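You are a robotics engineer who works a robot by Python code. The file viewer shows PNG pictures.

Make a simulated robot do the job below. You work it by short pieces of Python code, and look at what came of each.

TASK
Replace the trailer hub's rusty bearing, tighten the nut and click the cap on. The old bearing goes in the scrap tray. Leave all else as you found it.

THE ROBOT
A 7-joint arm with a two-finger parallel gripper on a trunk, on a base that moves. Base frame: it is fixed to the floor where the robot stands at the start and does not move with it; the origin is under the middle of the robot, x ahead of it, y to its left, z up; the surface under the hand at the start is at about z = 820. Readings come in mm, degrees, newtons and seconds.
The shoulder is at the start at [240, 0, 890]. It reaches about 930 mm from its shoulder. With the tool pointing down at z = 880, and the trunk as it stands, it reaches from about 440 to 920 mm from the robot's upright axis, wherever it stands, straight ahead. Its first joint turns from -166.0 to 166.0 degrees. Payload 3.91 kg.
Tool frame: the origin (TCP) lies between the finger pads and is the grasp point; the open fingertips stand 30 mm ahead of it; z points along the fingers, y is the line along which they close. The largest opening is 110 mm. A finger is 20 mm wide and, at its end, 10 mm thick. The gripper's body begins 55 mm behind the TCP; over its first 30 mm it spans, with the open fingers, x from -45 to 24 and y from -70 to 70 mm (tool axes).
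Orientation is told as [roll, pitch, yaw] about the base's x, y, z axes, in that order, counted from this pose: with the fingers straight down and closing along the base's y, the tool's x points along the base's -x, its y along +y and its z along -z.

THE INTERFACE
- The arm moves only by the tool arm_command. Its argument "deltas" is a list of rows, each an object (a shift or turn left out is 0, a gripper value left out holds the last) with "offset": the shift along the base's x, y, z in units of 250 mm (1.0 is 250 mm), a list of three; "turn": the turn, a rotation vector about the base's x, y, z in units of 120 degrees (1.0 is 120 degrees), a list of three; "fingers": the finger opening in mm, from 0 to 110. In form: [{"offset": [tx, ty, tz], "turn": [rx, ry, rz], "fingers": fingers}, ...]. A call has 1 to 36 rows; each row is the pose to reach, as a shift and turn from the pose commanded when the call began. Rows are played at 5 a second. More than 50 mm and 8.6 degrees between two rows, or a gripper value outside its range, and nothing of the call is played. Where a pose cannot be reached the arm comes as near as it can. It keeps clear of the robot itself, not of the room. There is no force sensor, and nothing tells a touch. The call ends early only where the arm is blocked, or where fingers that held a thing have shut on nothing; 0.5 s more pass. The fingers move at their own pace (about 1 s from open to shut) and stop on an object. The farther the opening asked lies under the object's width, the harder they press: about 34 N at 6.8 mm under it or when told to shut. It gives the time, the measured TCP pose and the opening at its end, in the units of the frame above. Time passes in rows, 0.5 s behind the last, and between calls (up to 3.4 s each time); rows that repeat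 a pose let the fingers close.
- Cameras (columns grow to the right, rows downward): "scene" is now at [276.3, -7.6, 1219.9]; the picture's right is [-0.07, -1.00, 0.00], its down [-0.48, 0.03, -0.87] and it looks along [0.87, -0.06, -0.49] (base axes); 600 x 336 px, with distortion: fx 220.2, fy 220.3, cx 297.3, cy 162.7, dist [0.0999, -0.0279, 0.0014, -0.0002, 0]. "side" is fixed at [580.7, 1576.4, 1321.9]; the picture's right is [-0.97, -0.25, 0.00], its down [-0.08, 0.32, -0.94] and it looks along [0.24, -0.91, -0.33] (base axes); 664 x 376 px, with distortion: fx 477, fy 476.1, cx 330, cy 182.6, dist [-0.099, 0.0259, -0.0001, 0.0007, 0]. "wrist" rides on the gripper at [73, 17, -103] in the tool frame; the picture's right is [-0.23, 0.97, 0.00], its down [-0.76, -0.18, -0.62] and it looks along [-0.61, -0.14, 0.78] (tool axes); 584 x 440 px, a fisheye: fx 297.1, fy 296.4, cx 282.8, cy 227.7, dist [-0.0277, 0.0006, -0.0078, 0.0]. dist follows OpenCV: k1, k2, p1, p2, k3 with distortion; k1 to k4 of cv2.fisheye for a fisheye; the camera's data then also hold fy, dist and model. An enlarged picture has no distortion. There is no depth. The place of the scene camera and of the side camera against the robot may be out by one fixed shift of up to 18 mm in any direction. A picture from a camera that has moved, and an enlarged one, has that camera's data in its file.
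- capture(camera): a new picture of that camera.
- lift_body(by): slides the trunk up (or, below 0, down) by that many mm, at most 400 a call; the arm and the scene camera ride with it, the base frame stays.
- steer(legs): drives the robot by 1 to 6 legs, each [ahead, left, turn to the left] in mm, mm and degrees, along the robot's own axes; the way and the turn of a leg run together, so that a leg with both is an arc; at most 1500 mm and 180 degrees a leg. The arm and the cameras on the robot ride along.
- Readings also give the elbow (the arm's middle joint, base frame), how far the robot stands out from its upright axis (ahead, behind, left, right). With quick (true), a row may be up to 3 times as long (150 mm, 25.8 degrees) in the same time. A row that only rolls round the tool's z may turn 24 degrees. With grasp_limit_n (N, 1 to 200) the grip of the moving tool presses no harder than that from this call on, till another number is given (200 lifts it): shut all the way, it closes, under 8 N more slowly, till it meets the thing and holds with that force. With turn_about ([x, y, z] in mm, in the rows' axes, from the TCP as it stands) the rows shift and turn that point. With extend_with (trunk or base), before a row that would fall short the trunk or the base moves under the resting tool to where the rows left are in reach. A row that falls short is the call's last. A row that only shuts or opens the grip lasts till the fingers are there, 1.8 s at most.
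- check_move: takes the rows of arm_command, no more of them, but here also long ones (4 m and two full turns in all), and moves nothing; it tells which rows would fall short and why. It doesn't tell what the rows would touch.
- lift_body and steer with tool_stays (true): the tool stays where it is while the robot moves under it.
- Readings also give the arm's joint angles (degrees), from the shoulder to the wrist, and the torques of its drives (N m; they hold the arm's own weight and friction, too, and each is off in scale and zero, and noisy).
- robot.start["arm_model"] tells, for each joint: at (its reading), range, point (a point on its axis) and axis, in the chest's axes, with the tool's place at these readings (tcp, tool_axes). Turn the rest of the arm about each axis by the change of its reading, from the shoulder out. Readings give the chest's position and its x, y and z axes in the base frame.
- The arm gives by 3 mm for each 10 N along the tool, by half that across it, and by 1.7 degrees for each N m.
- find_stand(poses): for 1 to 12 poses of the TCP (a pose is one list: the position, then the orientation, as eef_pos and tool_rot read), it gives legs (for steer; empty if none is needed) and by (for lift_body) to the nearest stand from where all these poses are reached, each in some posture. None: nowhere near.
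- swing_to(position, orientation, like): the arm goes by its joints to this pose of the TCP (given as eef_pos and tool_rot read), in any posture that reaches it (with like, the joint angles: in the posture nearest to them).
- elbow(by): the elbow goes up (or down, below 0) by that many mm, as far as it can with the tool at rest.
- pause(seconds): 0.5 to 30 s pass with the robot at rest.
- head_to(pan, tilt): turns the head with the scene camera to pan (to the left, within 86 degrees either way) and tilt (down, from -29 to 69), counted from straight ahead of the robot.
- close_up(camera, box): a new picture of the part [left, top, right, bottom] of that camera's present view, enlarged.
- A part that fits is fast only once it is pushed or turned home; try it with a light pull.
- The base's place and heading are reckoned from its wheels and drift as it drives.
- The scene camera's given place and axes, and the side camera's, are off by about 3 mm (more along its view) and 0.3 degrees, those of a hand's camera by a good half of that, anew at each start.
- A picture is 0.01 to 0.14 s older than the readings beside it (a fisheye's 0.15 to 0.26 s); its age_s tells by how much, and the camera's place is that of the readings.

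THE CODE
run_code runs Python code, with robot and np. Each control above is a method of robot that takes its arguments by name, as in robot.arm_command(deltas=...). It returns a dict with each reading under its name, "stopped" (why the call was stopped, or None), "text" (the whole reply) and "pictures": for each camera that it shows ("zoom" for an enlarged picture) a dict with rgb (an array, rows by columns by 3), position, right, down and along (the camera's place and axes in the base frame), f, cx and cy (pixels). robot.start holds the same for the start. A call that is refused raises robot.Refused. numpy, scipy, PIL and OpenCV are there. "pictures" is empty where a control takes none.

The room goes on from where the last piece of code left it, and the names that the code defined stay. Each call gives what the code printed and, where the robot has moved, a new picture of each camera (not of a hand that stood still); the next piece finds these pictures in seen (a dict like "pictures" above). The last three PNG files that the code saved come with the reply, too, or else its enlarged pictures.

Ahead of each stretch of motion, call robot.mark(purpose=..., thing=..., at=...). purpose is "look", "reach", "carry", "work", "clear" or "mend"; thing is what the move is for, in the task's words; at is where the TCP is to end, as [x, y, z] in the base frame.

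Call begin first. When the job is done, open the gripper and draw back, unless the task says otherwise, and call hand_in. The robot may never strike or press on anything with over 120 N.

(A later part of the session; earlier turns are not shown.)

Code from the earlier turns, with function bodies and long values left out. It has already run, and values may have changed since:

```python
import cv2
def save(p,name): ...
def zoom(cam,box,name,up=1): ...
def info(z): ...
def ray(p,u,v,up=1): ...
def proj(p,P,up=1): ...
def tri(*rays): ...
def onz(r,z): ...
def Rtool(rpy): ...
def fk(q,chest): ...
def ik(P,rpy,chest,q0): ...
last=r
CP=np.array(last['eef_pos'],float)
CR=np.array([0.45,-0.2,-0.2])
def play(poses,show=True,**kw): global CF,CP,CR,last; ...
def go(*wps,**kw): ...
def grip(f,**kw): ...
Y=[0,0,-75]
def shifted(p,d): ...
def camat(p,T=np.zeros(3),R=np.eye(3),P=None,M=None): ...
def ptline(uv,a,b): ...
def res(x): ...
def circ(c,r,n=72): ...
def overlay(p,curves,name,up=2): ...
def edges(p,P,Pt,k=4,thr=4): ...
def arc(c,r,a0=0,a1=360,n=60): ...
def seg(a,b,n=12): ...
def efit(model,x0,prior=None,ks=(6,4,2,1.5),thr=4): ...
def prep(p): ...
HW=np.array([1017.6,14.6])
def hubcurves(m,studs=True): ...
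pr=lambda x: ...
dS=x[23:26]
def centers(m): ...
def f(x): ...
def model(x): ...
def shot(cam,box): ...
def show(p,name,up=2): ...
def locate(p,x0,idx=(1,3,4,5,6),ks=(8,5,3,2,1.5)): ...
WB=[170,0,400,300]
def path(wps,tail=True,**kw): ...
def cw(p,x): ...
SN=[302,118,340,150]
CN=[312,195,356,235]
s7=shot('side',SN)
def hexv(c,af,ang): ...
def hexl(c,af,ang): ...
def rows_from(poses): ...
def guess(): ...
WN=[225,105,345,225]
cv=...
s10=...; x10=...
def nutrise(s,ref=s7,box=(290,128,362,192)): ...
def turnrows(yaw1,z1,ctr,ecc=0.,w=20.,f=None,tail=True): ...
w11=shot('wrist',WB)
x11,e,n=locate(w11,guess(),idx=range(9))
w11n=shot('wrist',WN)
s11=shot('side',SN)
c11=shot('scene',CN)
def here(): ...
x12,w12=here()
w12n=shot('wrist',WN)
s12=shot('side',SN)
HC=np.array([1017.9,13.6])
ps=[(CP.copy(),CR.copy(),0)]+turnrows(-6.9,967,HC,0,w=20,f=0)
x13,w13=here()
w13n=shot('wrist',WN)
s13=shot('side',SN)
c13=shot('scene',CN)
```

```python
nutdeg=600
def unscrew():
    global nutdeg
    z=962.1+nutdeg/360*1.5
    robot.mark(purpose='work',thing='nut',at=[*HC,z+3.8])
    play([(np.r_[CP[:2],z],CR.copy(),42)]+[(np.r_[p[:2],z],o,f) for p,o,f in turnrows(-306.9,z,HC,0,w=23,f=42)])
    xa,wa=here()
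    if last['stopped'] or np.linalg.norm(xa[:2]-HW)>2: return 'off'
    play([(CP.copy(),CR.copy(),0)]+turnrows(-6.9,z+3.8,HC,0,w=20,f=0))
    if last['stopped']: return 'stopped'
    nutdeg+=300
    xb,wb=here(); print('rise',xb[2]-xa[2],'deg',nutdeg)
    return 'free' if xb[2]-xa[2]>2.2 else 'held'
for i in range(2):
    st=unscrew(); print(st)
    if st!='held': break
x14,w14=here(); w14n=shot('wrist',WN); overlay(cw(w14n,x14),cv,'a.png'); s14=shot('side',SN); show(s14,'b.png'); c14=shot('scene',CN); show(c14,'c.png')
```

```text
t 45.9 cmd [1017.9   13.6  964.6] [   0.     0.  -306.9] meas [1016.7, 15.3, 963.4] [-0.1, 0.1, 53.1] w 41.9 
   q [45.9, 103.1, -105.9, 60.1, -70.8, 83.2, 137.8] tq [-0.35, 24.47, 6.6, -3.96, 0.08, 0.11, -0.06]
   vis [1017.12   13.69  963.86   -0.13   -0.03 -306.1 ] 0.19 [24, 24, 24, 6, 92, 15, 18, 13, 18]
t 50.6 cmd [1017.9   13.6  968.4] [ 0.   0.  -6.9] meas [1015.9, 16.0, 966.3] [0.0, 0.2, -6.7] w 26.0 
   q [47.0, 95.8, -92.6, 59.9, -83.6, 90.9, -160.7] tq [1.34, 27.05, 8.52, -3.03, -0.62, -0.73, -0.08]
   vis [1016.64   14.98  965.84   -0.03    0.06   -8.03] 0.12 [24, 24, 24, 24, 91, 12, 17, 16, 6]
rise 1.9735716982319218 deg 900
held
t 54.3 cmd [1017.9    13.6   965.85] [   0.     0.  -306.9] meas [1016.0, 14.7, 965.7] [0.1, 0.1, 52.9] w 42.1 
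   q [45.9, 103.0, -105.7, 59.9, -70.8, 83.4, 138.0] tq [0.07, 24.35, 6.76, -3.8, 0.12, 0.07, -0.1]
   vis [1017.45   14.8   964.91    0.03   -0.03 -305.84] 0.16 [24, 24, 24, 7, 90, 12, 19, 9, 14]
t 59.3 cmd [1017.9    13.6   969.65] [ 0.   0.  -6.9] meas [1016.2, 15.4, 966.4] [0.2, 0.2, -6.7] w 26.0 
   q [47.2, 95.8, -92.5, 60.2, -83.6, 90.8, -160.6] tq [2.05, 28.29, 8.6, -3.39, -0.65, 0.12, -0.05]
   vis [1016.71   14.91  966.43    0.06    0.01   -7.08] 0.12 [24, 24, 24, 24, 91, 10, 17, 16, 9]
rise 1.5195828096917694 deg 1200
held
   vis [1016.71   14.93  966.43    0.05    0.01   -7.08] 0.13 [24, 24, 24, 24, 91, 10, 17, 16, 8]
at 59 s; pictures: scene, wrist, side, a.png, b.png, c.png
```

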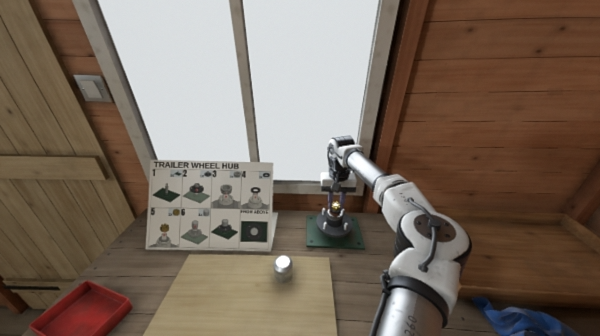

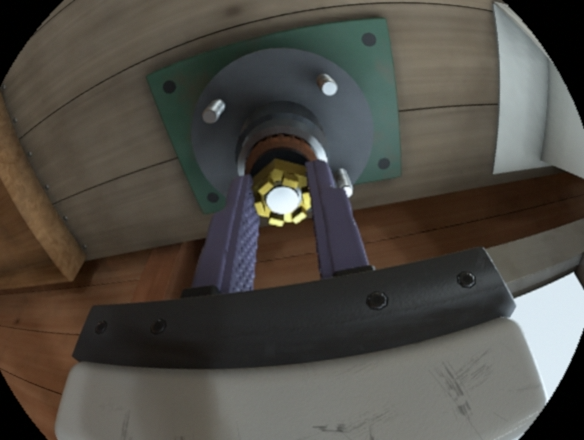

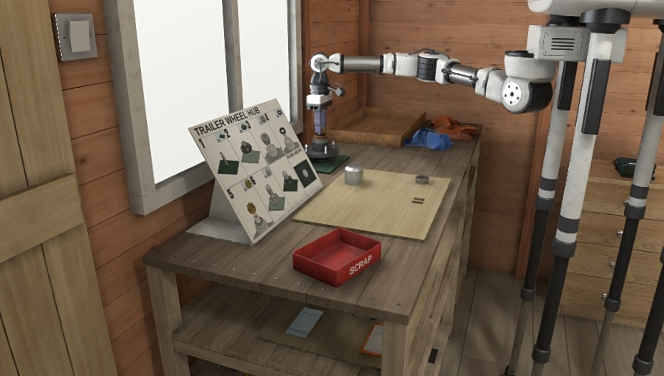

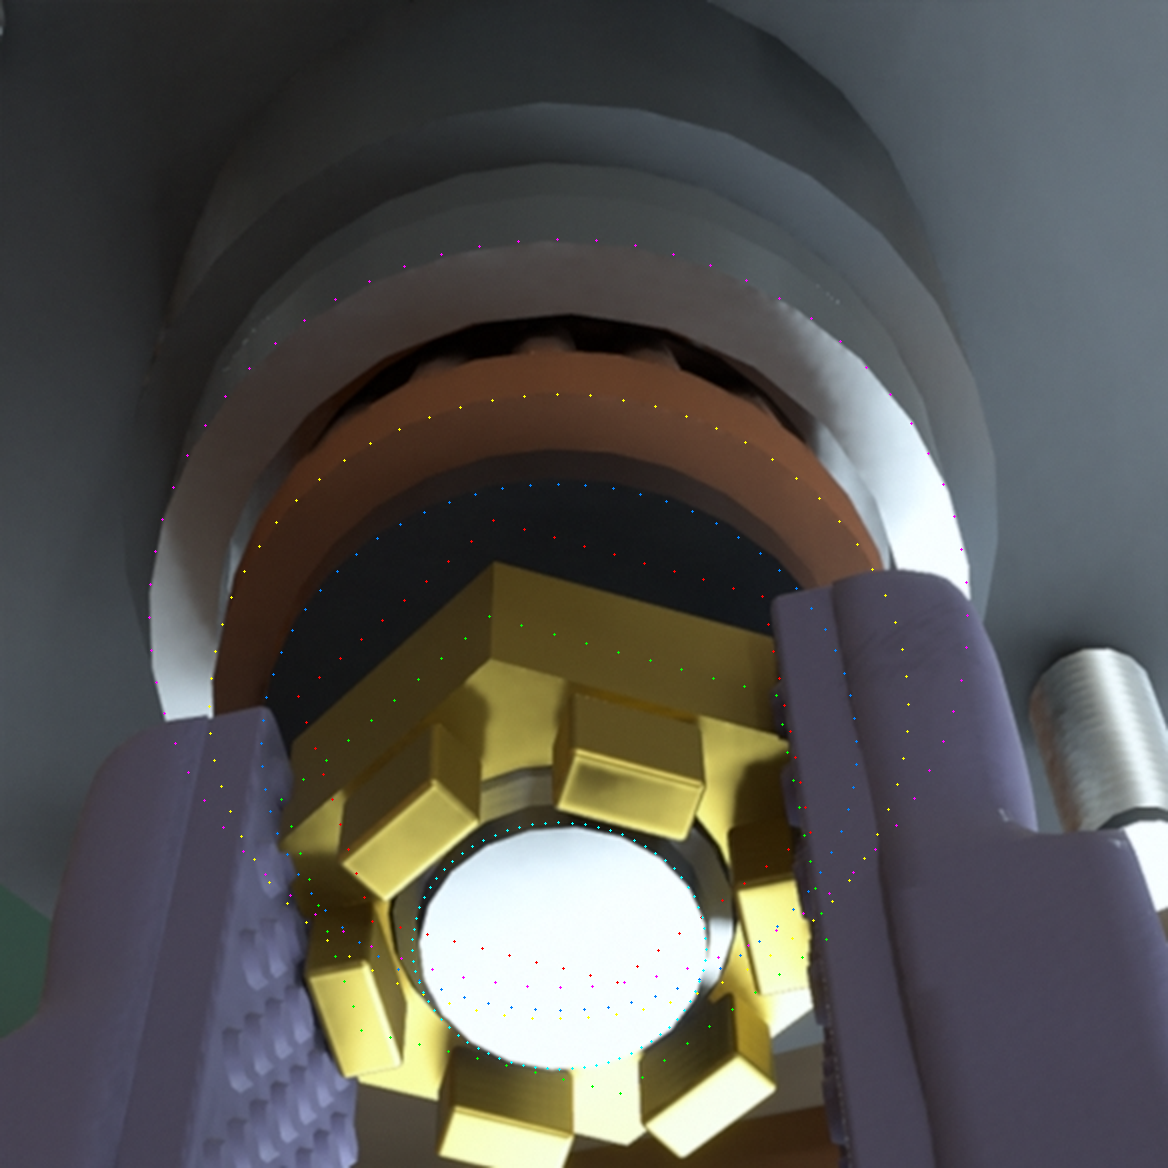

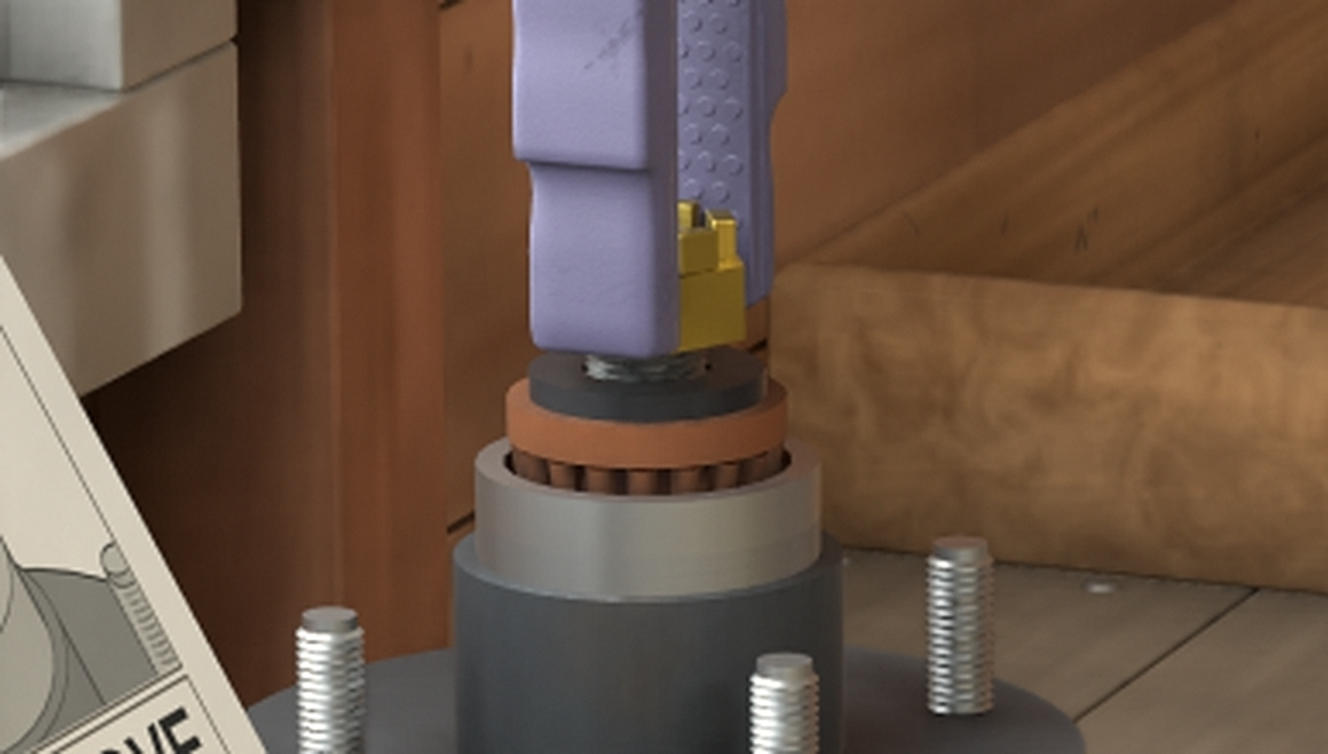

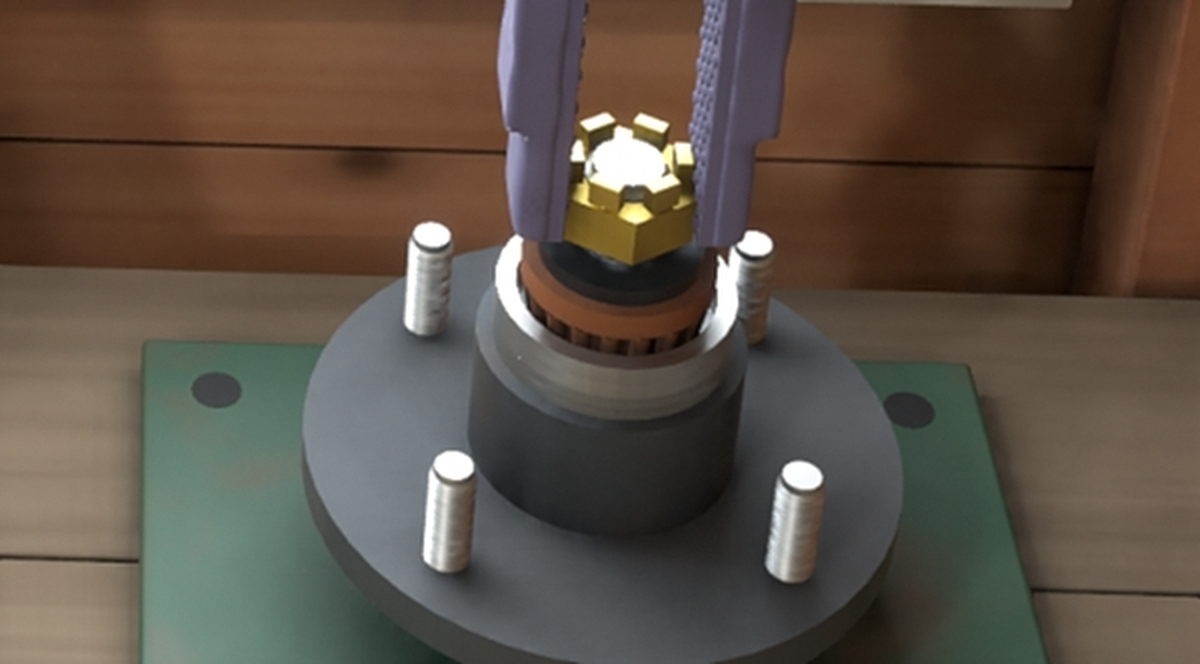

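```python
for i in range(4):
    st=unscrew(); print(st)
    if st!='held': break
x14,w14=here(); w14n=shot('wrist',WN); overlay(cw(w14n,x14),cv,'a.png'); s14=shot('side',SN); show(s14,'b.png')
```

```text
t 63.2 cmd [1017.9   13.6  967.1] [   0.     0.  -306.9] meas [1016.2, 15.7, 966.5] [0.1, 0.1, 52.8] w 42.1 
   q [45.8, 103.1, -105.6, 59.8, -70.7, 83.6, 138.0] tq [-0.83, 24.03, 6.25, -3.7, 0.15, 0.1, -0.02]
   vis [1016.43   13.97  966.4     0.09   -0.03 -306.89] 0.18 [24, 24, 24, 13, 95, 7, 18, 12, 16]
t 68.0 cmd [1017.9   13.6  970.9] [ 0.   0.  -6.9] meas [1016.4, 14.8, 970.5] [0.1, 0.0, -6.9] w 25.9 
   q [47.0, 96.0, -92.2, 59.7, -83.5, 91.1, -160.8] tq [0.67, 24.96, 7.36, -2.31, -0.73, -0.55, 0.05]
   vis [1017.45   14.19  970.8     0.13    0.23   -7.21] 0.12 [24, 24, 24, 24, 94, 13, 17, 16, 6]
rise 4.398929707998377 deg 1500
free
   vis [1017.42   14.18  970.79    0.14    0.22   -7.21] 0.13 [24, 24, 24, 24, 95, 13, 17, 16, 6]
at 68 s; pictures: scene, wrist, side, a.png, b.png
```

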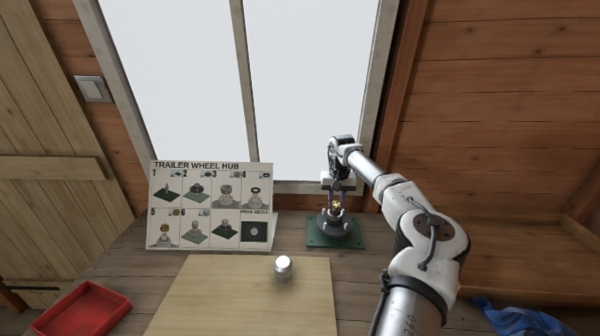

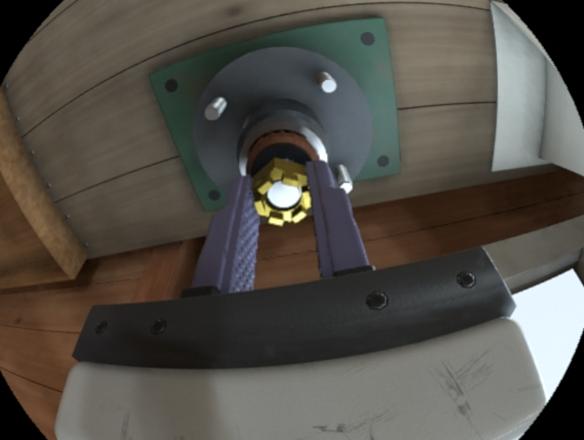

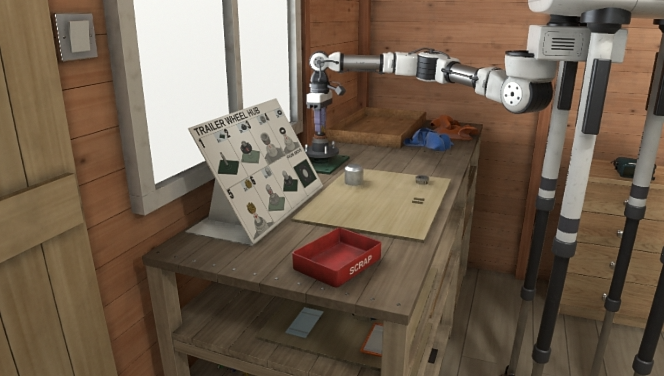

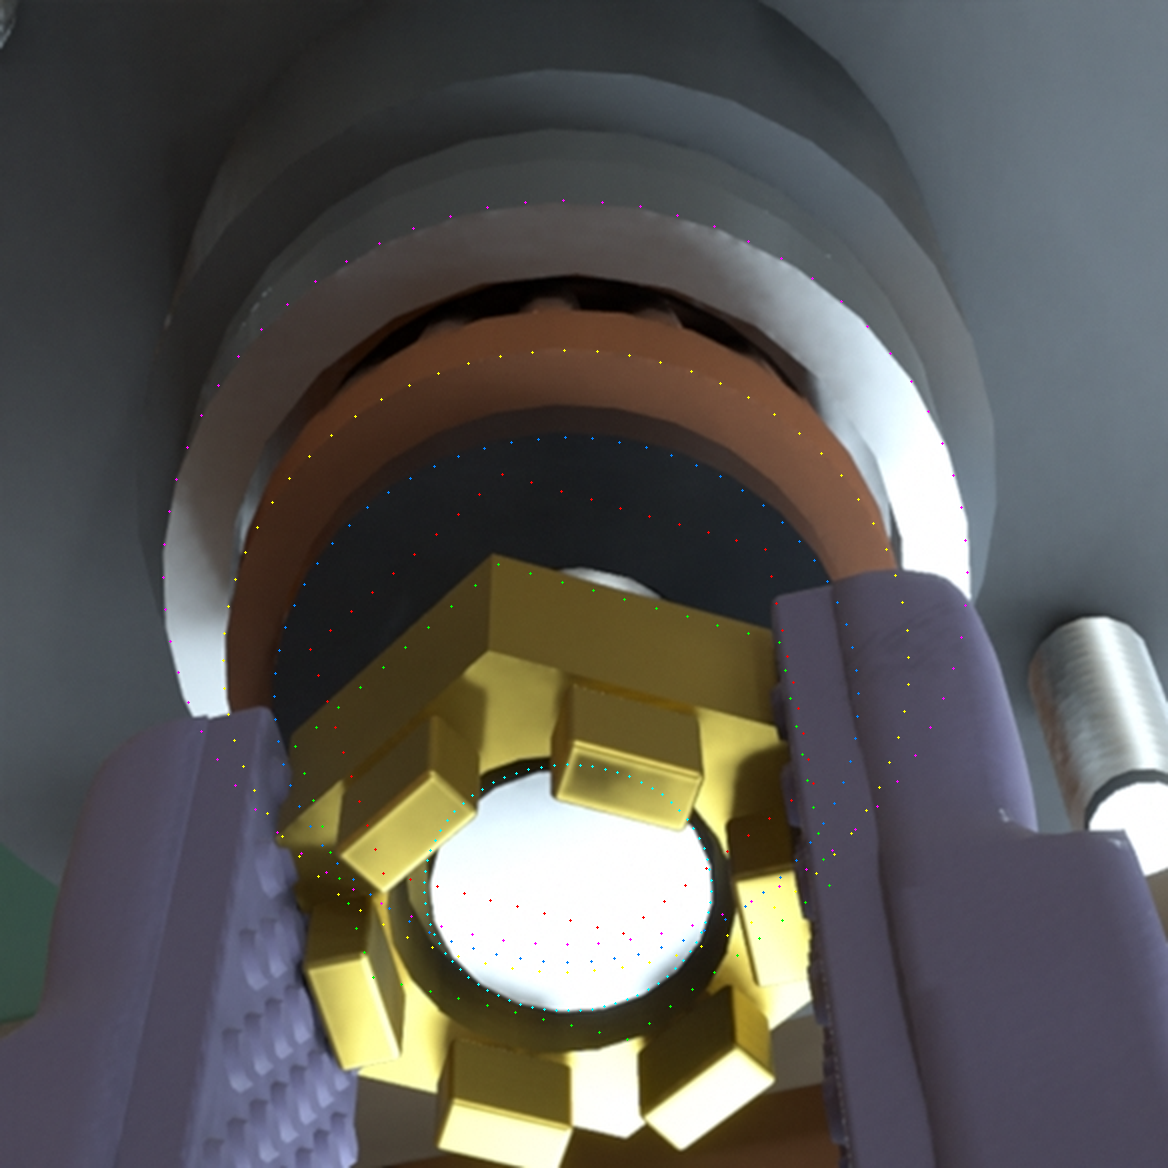

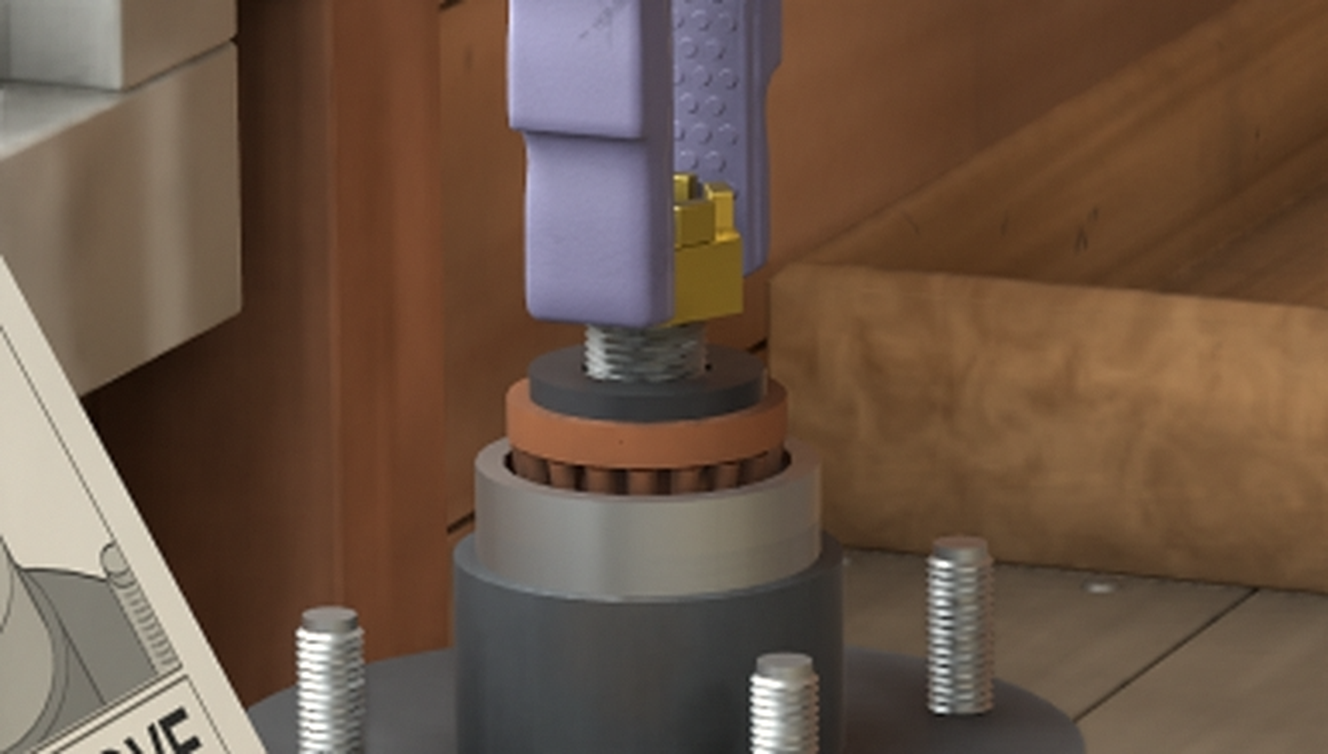

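```python
NUT=np.array([850.,108.]); YN=[0,0,-6.9]
robot.mark(purpose='carry',thing='nut',at=[*NUT,859])
r=go(([*HC,990],YN),v=7,acc=4,tail=False)
if last['eef_pos'][2]>987.5 and last['width']>24:
    r=go(([*HC,1005],YN),([925,68,995],YN),([*NUT,915],YN),([*NUT,859.0],YN),v=36,acc=10,blend=25)
w15n=shot('wrist',WN); show(w15n,'a.png'); s15=shot('side',[325,140,385,190]); show(s15,'b.png'); s15b=shot('side',SN); show(s15b,'c.png')
```

```text
t 69.2 cmd [1017.9   13.6  990. ] [ 0.   0.  -6.9] meas [1017.0, 13.7, 990.7] [0.1, -0.3, -7.1] w 25.9 
   q [47.0, 97.5, -91.4, 59.3, -82.7, 92.4, -160.8] tq [-0.95, 24.49, 7.22, -1.23, 0.12, 0.01, 0.02]
t 72.0 cmd [850. 108. 859.] [ 0.   0.  -6.9] meas [850.1, 106.7, 861.5] [0.2, 0.2, -7.1] w 25.9 
   q [66.3, 90.1, -99.7, 108.6, -92.9, 80.8, -130.6] tq [-0.83, 17.1, 7.24, 0.3, -0.11, -0.09, 0.06]
at 72 s; pictures: scene, wrist, side, a.png, b.png, c.png
```

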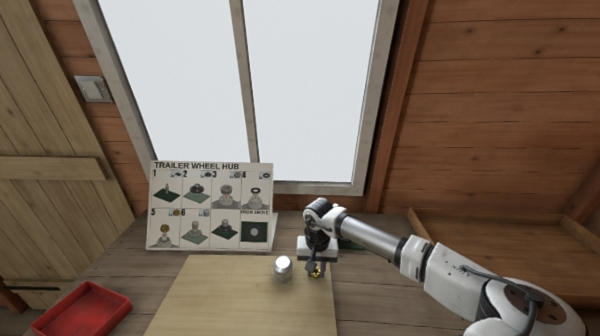

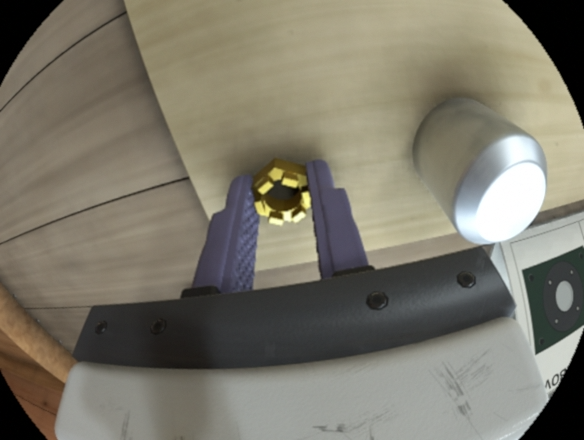

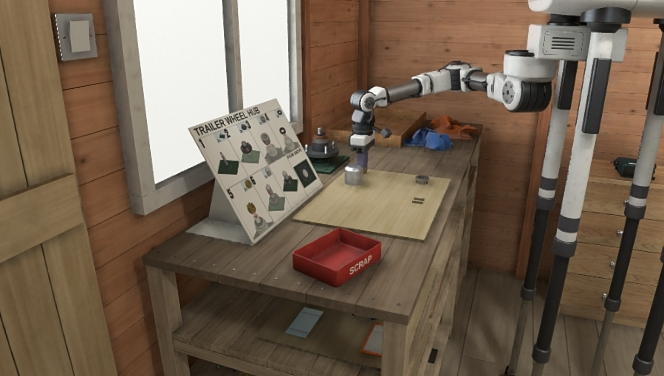

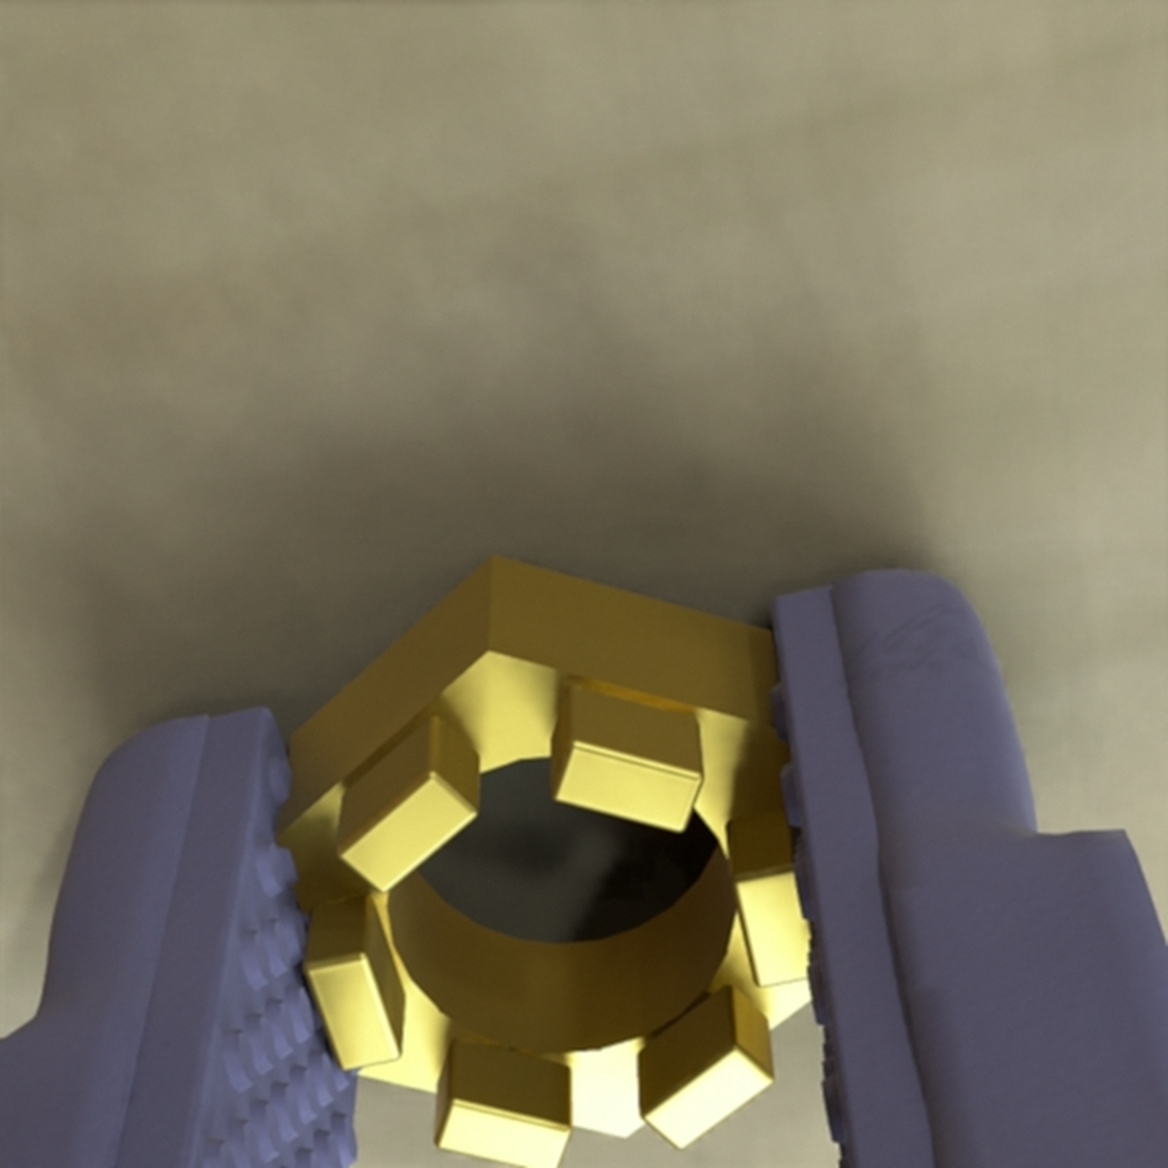

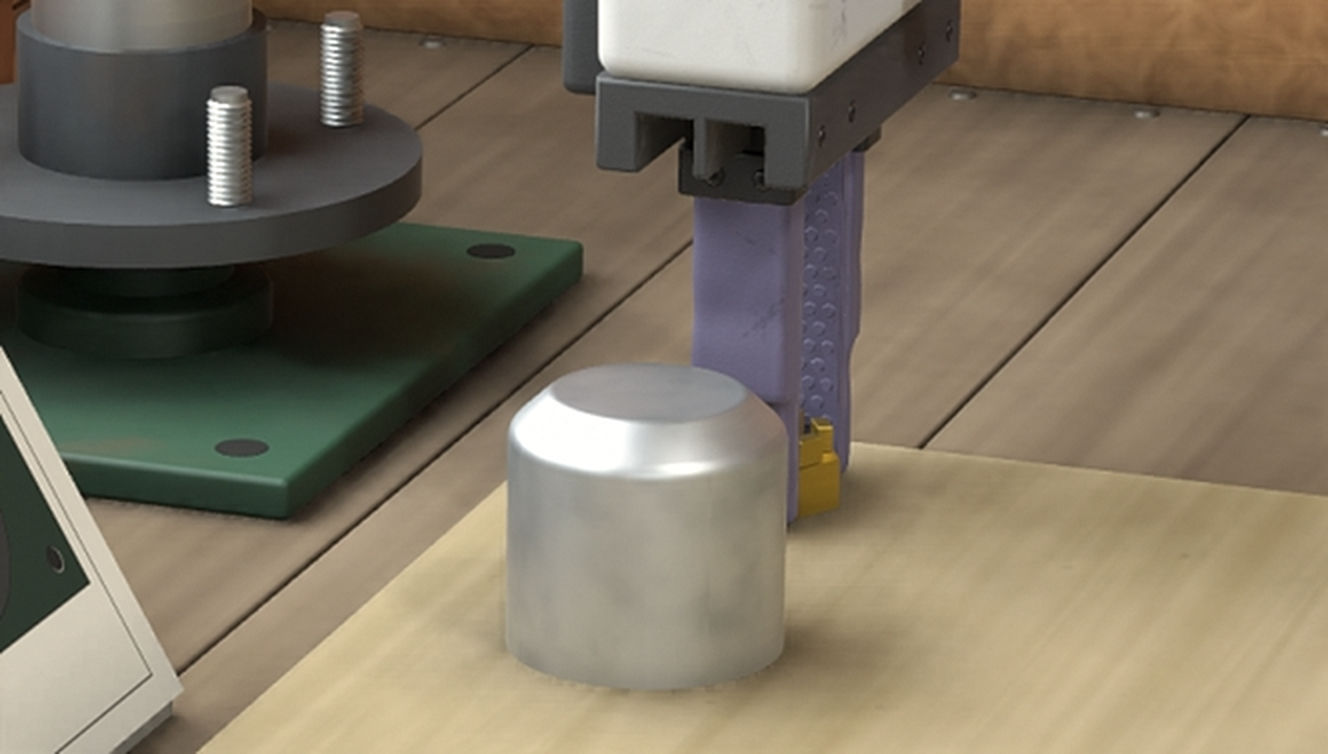

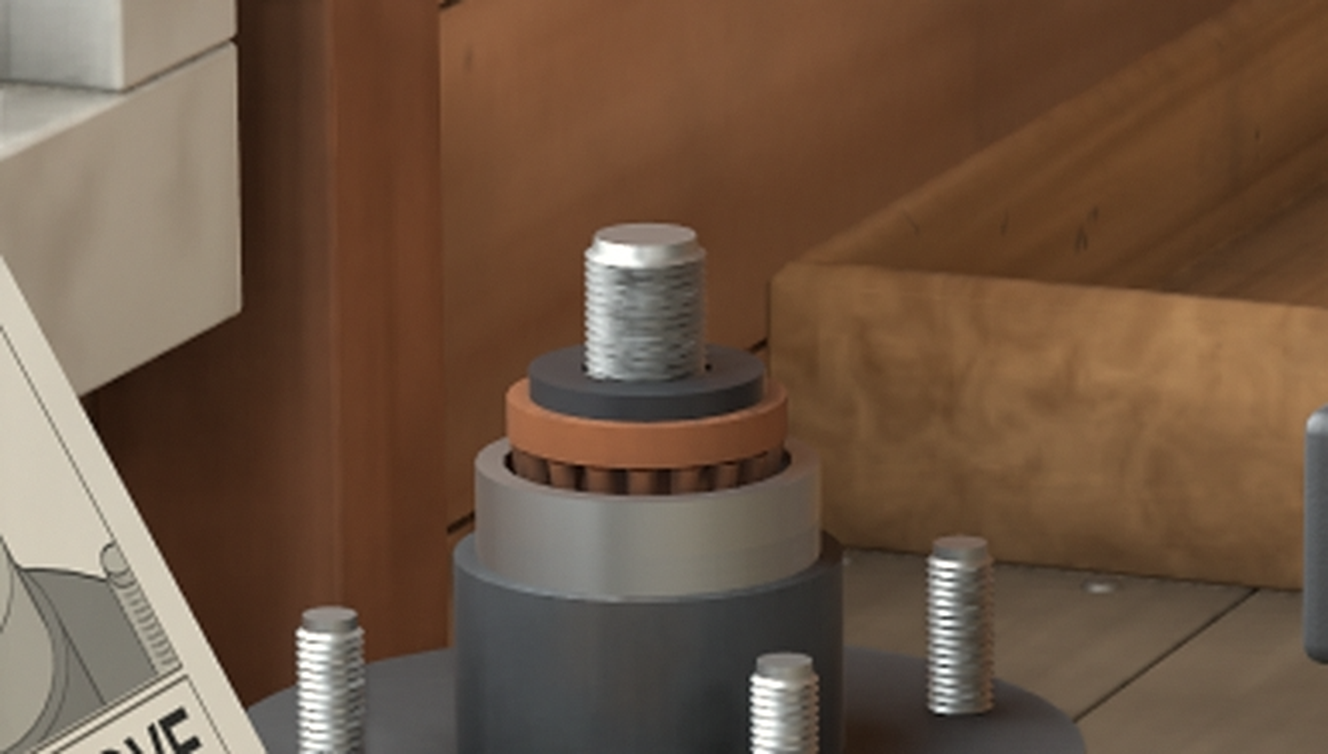

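```python
robot.mark(purpose='clear',thing='nut',at=[*NUT,900])
r=grip(48); w16n=shot('wrist',WN); w16=shot('wrist',WB); nutpose=guess()
robot.mark(purpose='reach',thing='washer',at=[*HC,956.7])
r=go(([*NUT,905],[0,0,-12]),([930,65,1000],[0,0,-45]),([*HC,1010],Y),([*HC,964],Y),v=36,acc=10,blend=25,w=8)
x17,w17=here(); w17n=shot('wrist',WN); cv2_=cv[2:]; overlay(cw(w17n,x17),cv2_,'a.png'); s17=shot('side',SN); show(s17,'b.png'); show(w16n,'c.png',1)
```

```text
t 73.0 cmd [850. 108. 859.] [ 0.   0.  -6.9] meas [850.1, 107.0, 858.4] [0.1, 0.2, -7.1] w 48.2 
   q [66.3, 90.0, -99.8, 108.6, -93.0, 80.8, -130.6] tq [-0.04, 17.09, 8.24, 0.35, 0.11, -0.03, -0.04]
t 76.3 cmd [1017.9   13.6  964. ] [  0.   0. -75.] meas [1017.9, 14.1, 964.4] [-0.1, 0.2, -75.0] w 48.2 
   q [46.7, 96.7, -94.8, 59.4, -81.6, 89.6, -92.8] tq [-0.81, 24.17, 7.07, -1.69, 0.05, -0.08, -0.05]
   vis [1017.13   13.9   965.5    -0.18    0.04  -75.26] 0.14 [8, 24, 10, 24, 100, 18, 17, 4, 18]
at 76 s; pictures: scene, wrist, side, a.png, b.png, c.png
```

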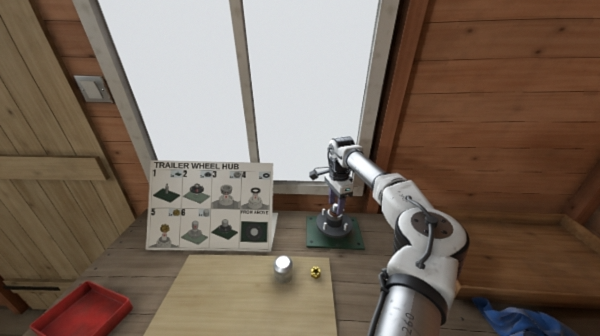

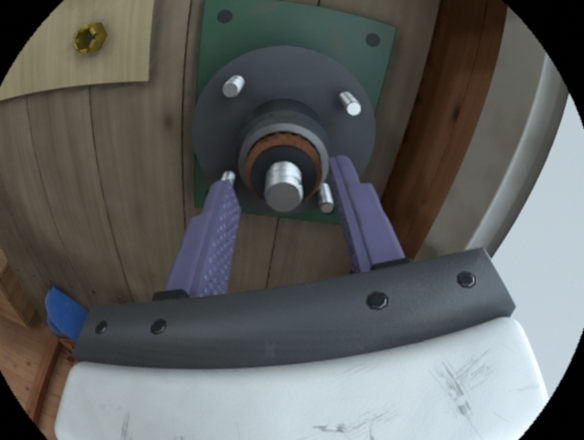

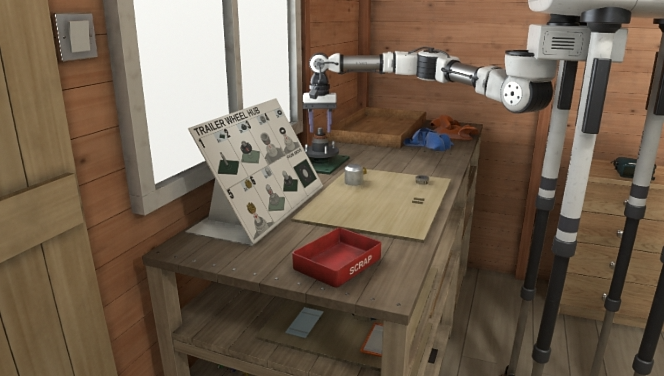

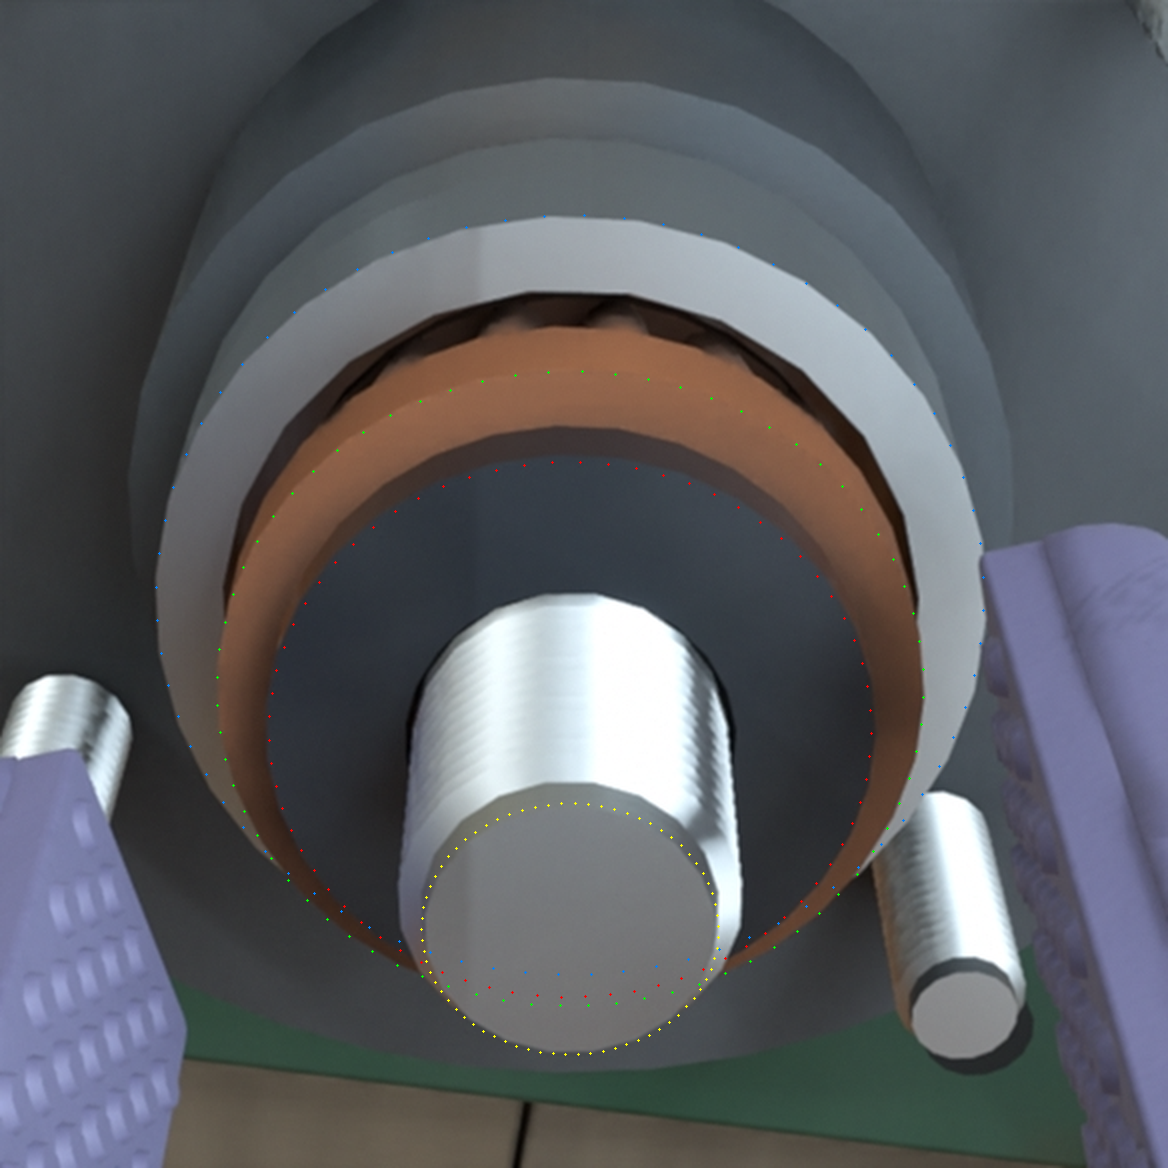

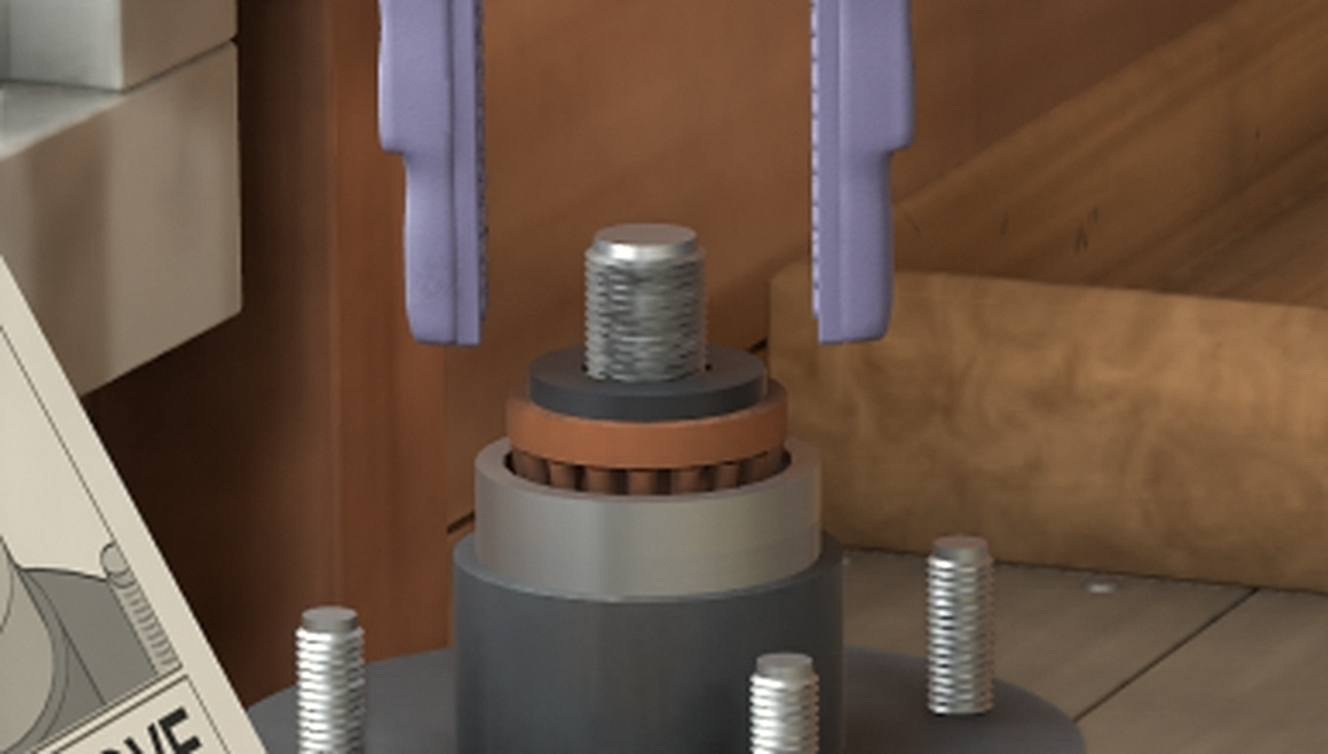

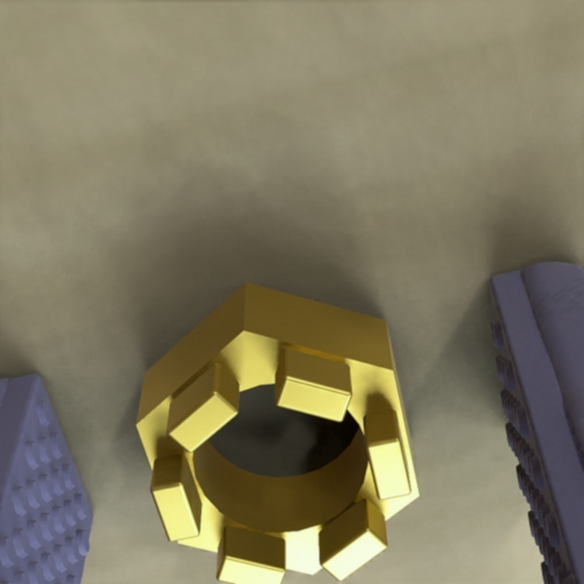

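```python
def tips(x,w):
    R=Rtool(x[3:6]); o=[]
    for sg in (1,-1):
        h=w/2+0.9; c=[(10,sg*h,30),(10,sg*(h+9),30),(-10,sg*(h+9),30),(-10,sg*h,30)]
        o+=[np.linspace(x[:3]+R@c[i],x[:3]+R@c[(i+1)%4],5) for i in range(4)]
    return np.concatenate(o)
xx=x17.copy(); xx[2]=964.5
def crop_ov(p,curves,name,box,up=5):
    q=dict(p); q['rgb']=np.ascontiguousarray(p['rgb'][box[1]:box[3],box[0]:box[2]]); q['cx']-=box[0]; q['cy']-=box[1]; overlay(q,curves,name,up)
crop_ov(shifted(s17,dS),[tips(xx,48.2)]+cv[2:]+[circ([*HW,926],17.4)],'a.png',(190,100,460,260))
crop_ov(shifted(s10,dS),[tips(x10,26.2)]+cv[2:],'b.png',(190,100,460,260))
```

```text
at 76 s; pictures: a.png, b.png
```

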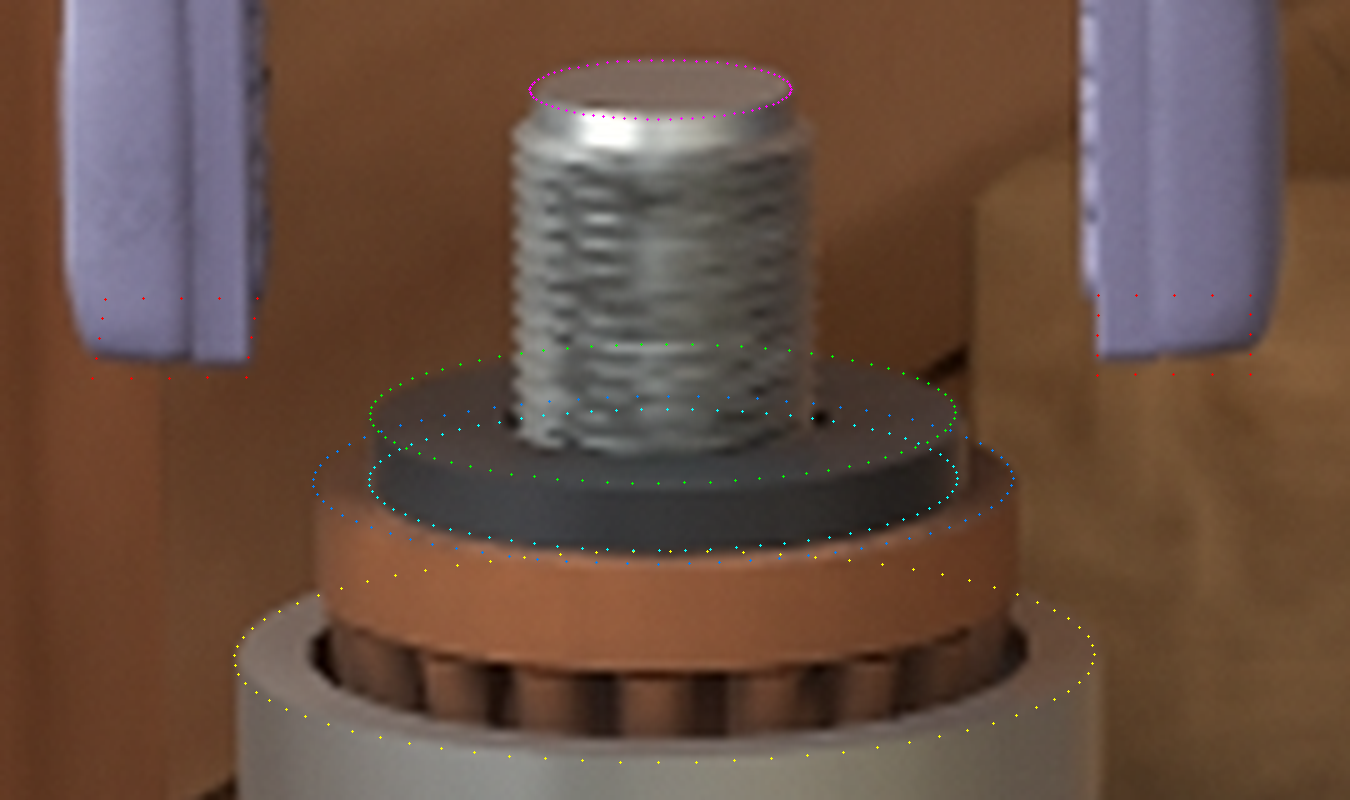

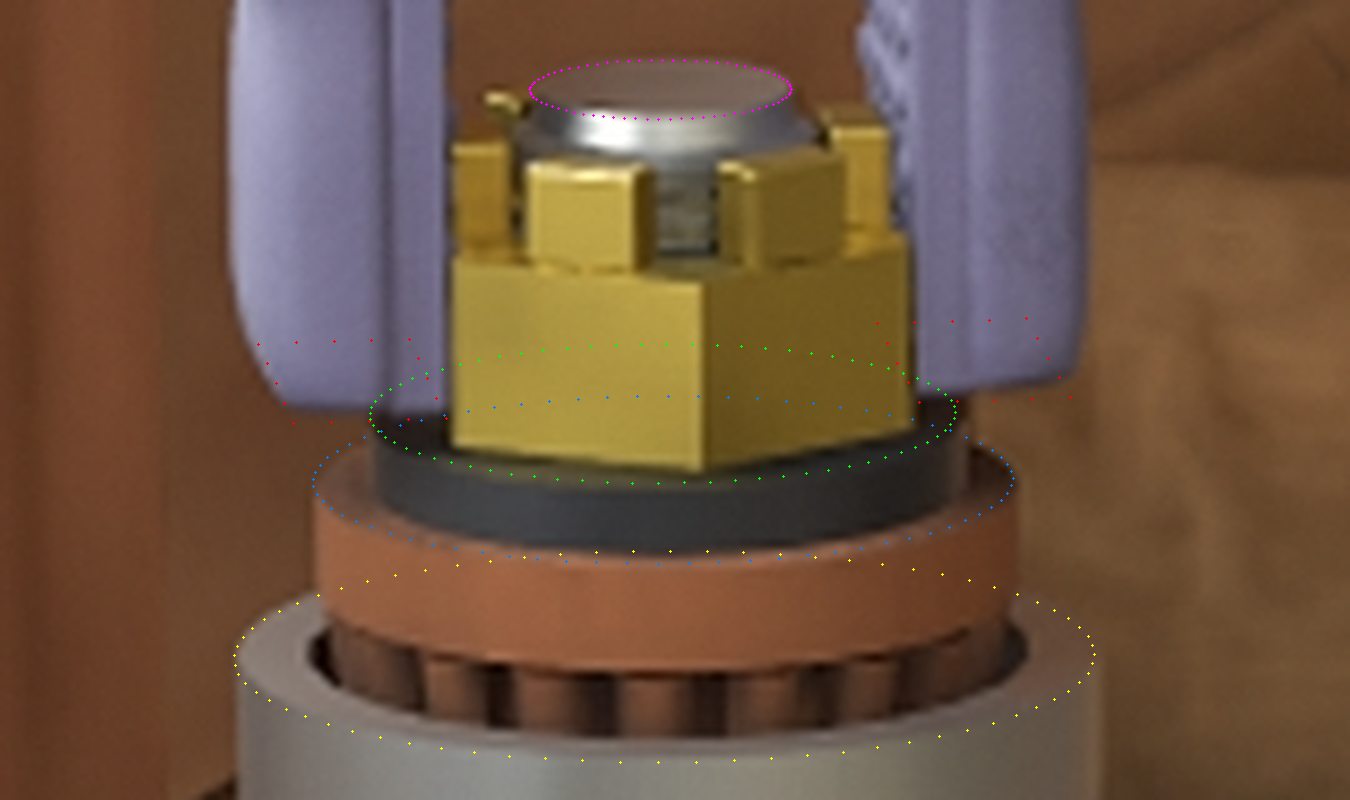

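```python
r=go(([1018.2,13.9,955.5],Y),v=6,acc=4)
x18,w18=here(); s18=shot('side',SN)
crop_ov(shifted(s18,dS),[tips(x18+[0,0,.55,0,0,0],48.2)]+cv[2:]+[circ([*HW,926],17.4)],'a.png',(190,100,460,260))
```

```text
t 77.3 cmd [1018.2   13.9  955.5] [  0.   0. -75.] meas [1017.7, 15.0, 957.8] [-0.1, 0.2, -75.0] w 48.2 
   q [46.8, 96.1, -95.1, 59.7, -82.0, 88.9, -92.6] tq [-0.79, 23.84, 7.0, -1.58, 0.02, -0.12, -0.05]
   vis [1016.62   14.71  956.57   -0.2     0.06  -75.21] 0.14 [4, 24, 17, 24, 93, 19, 17, 7, 18]
at 77 s; pictures: scene, wrist, side, a.png
```

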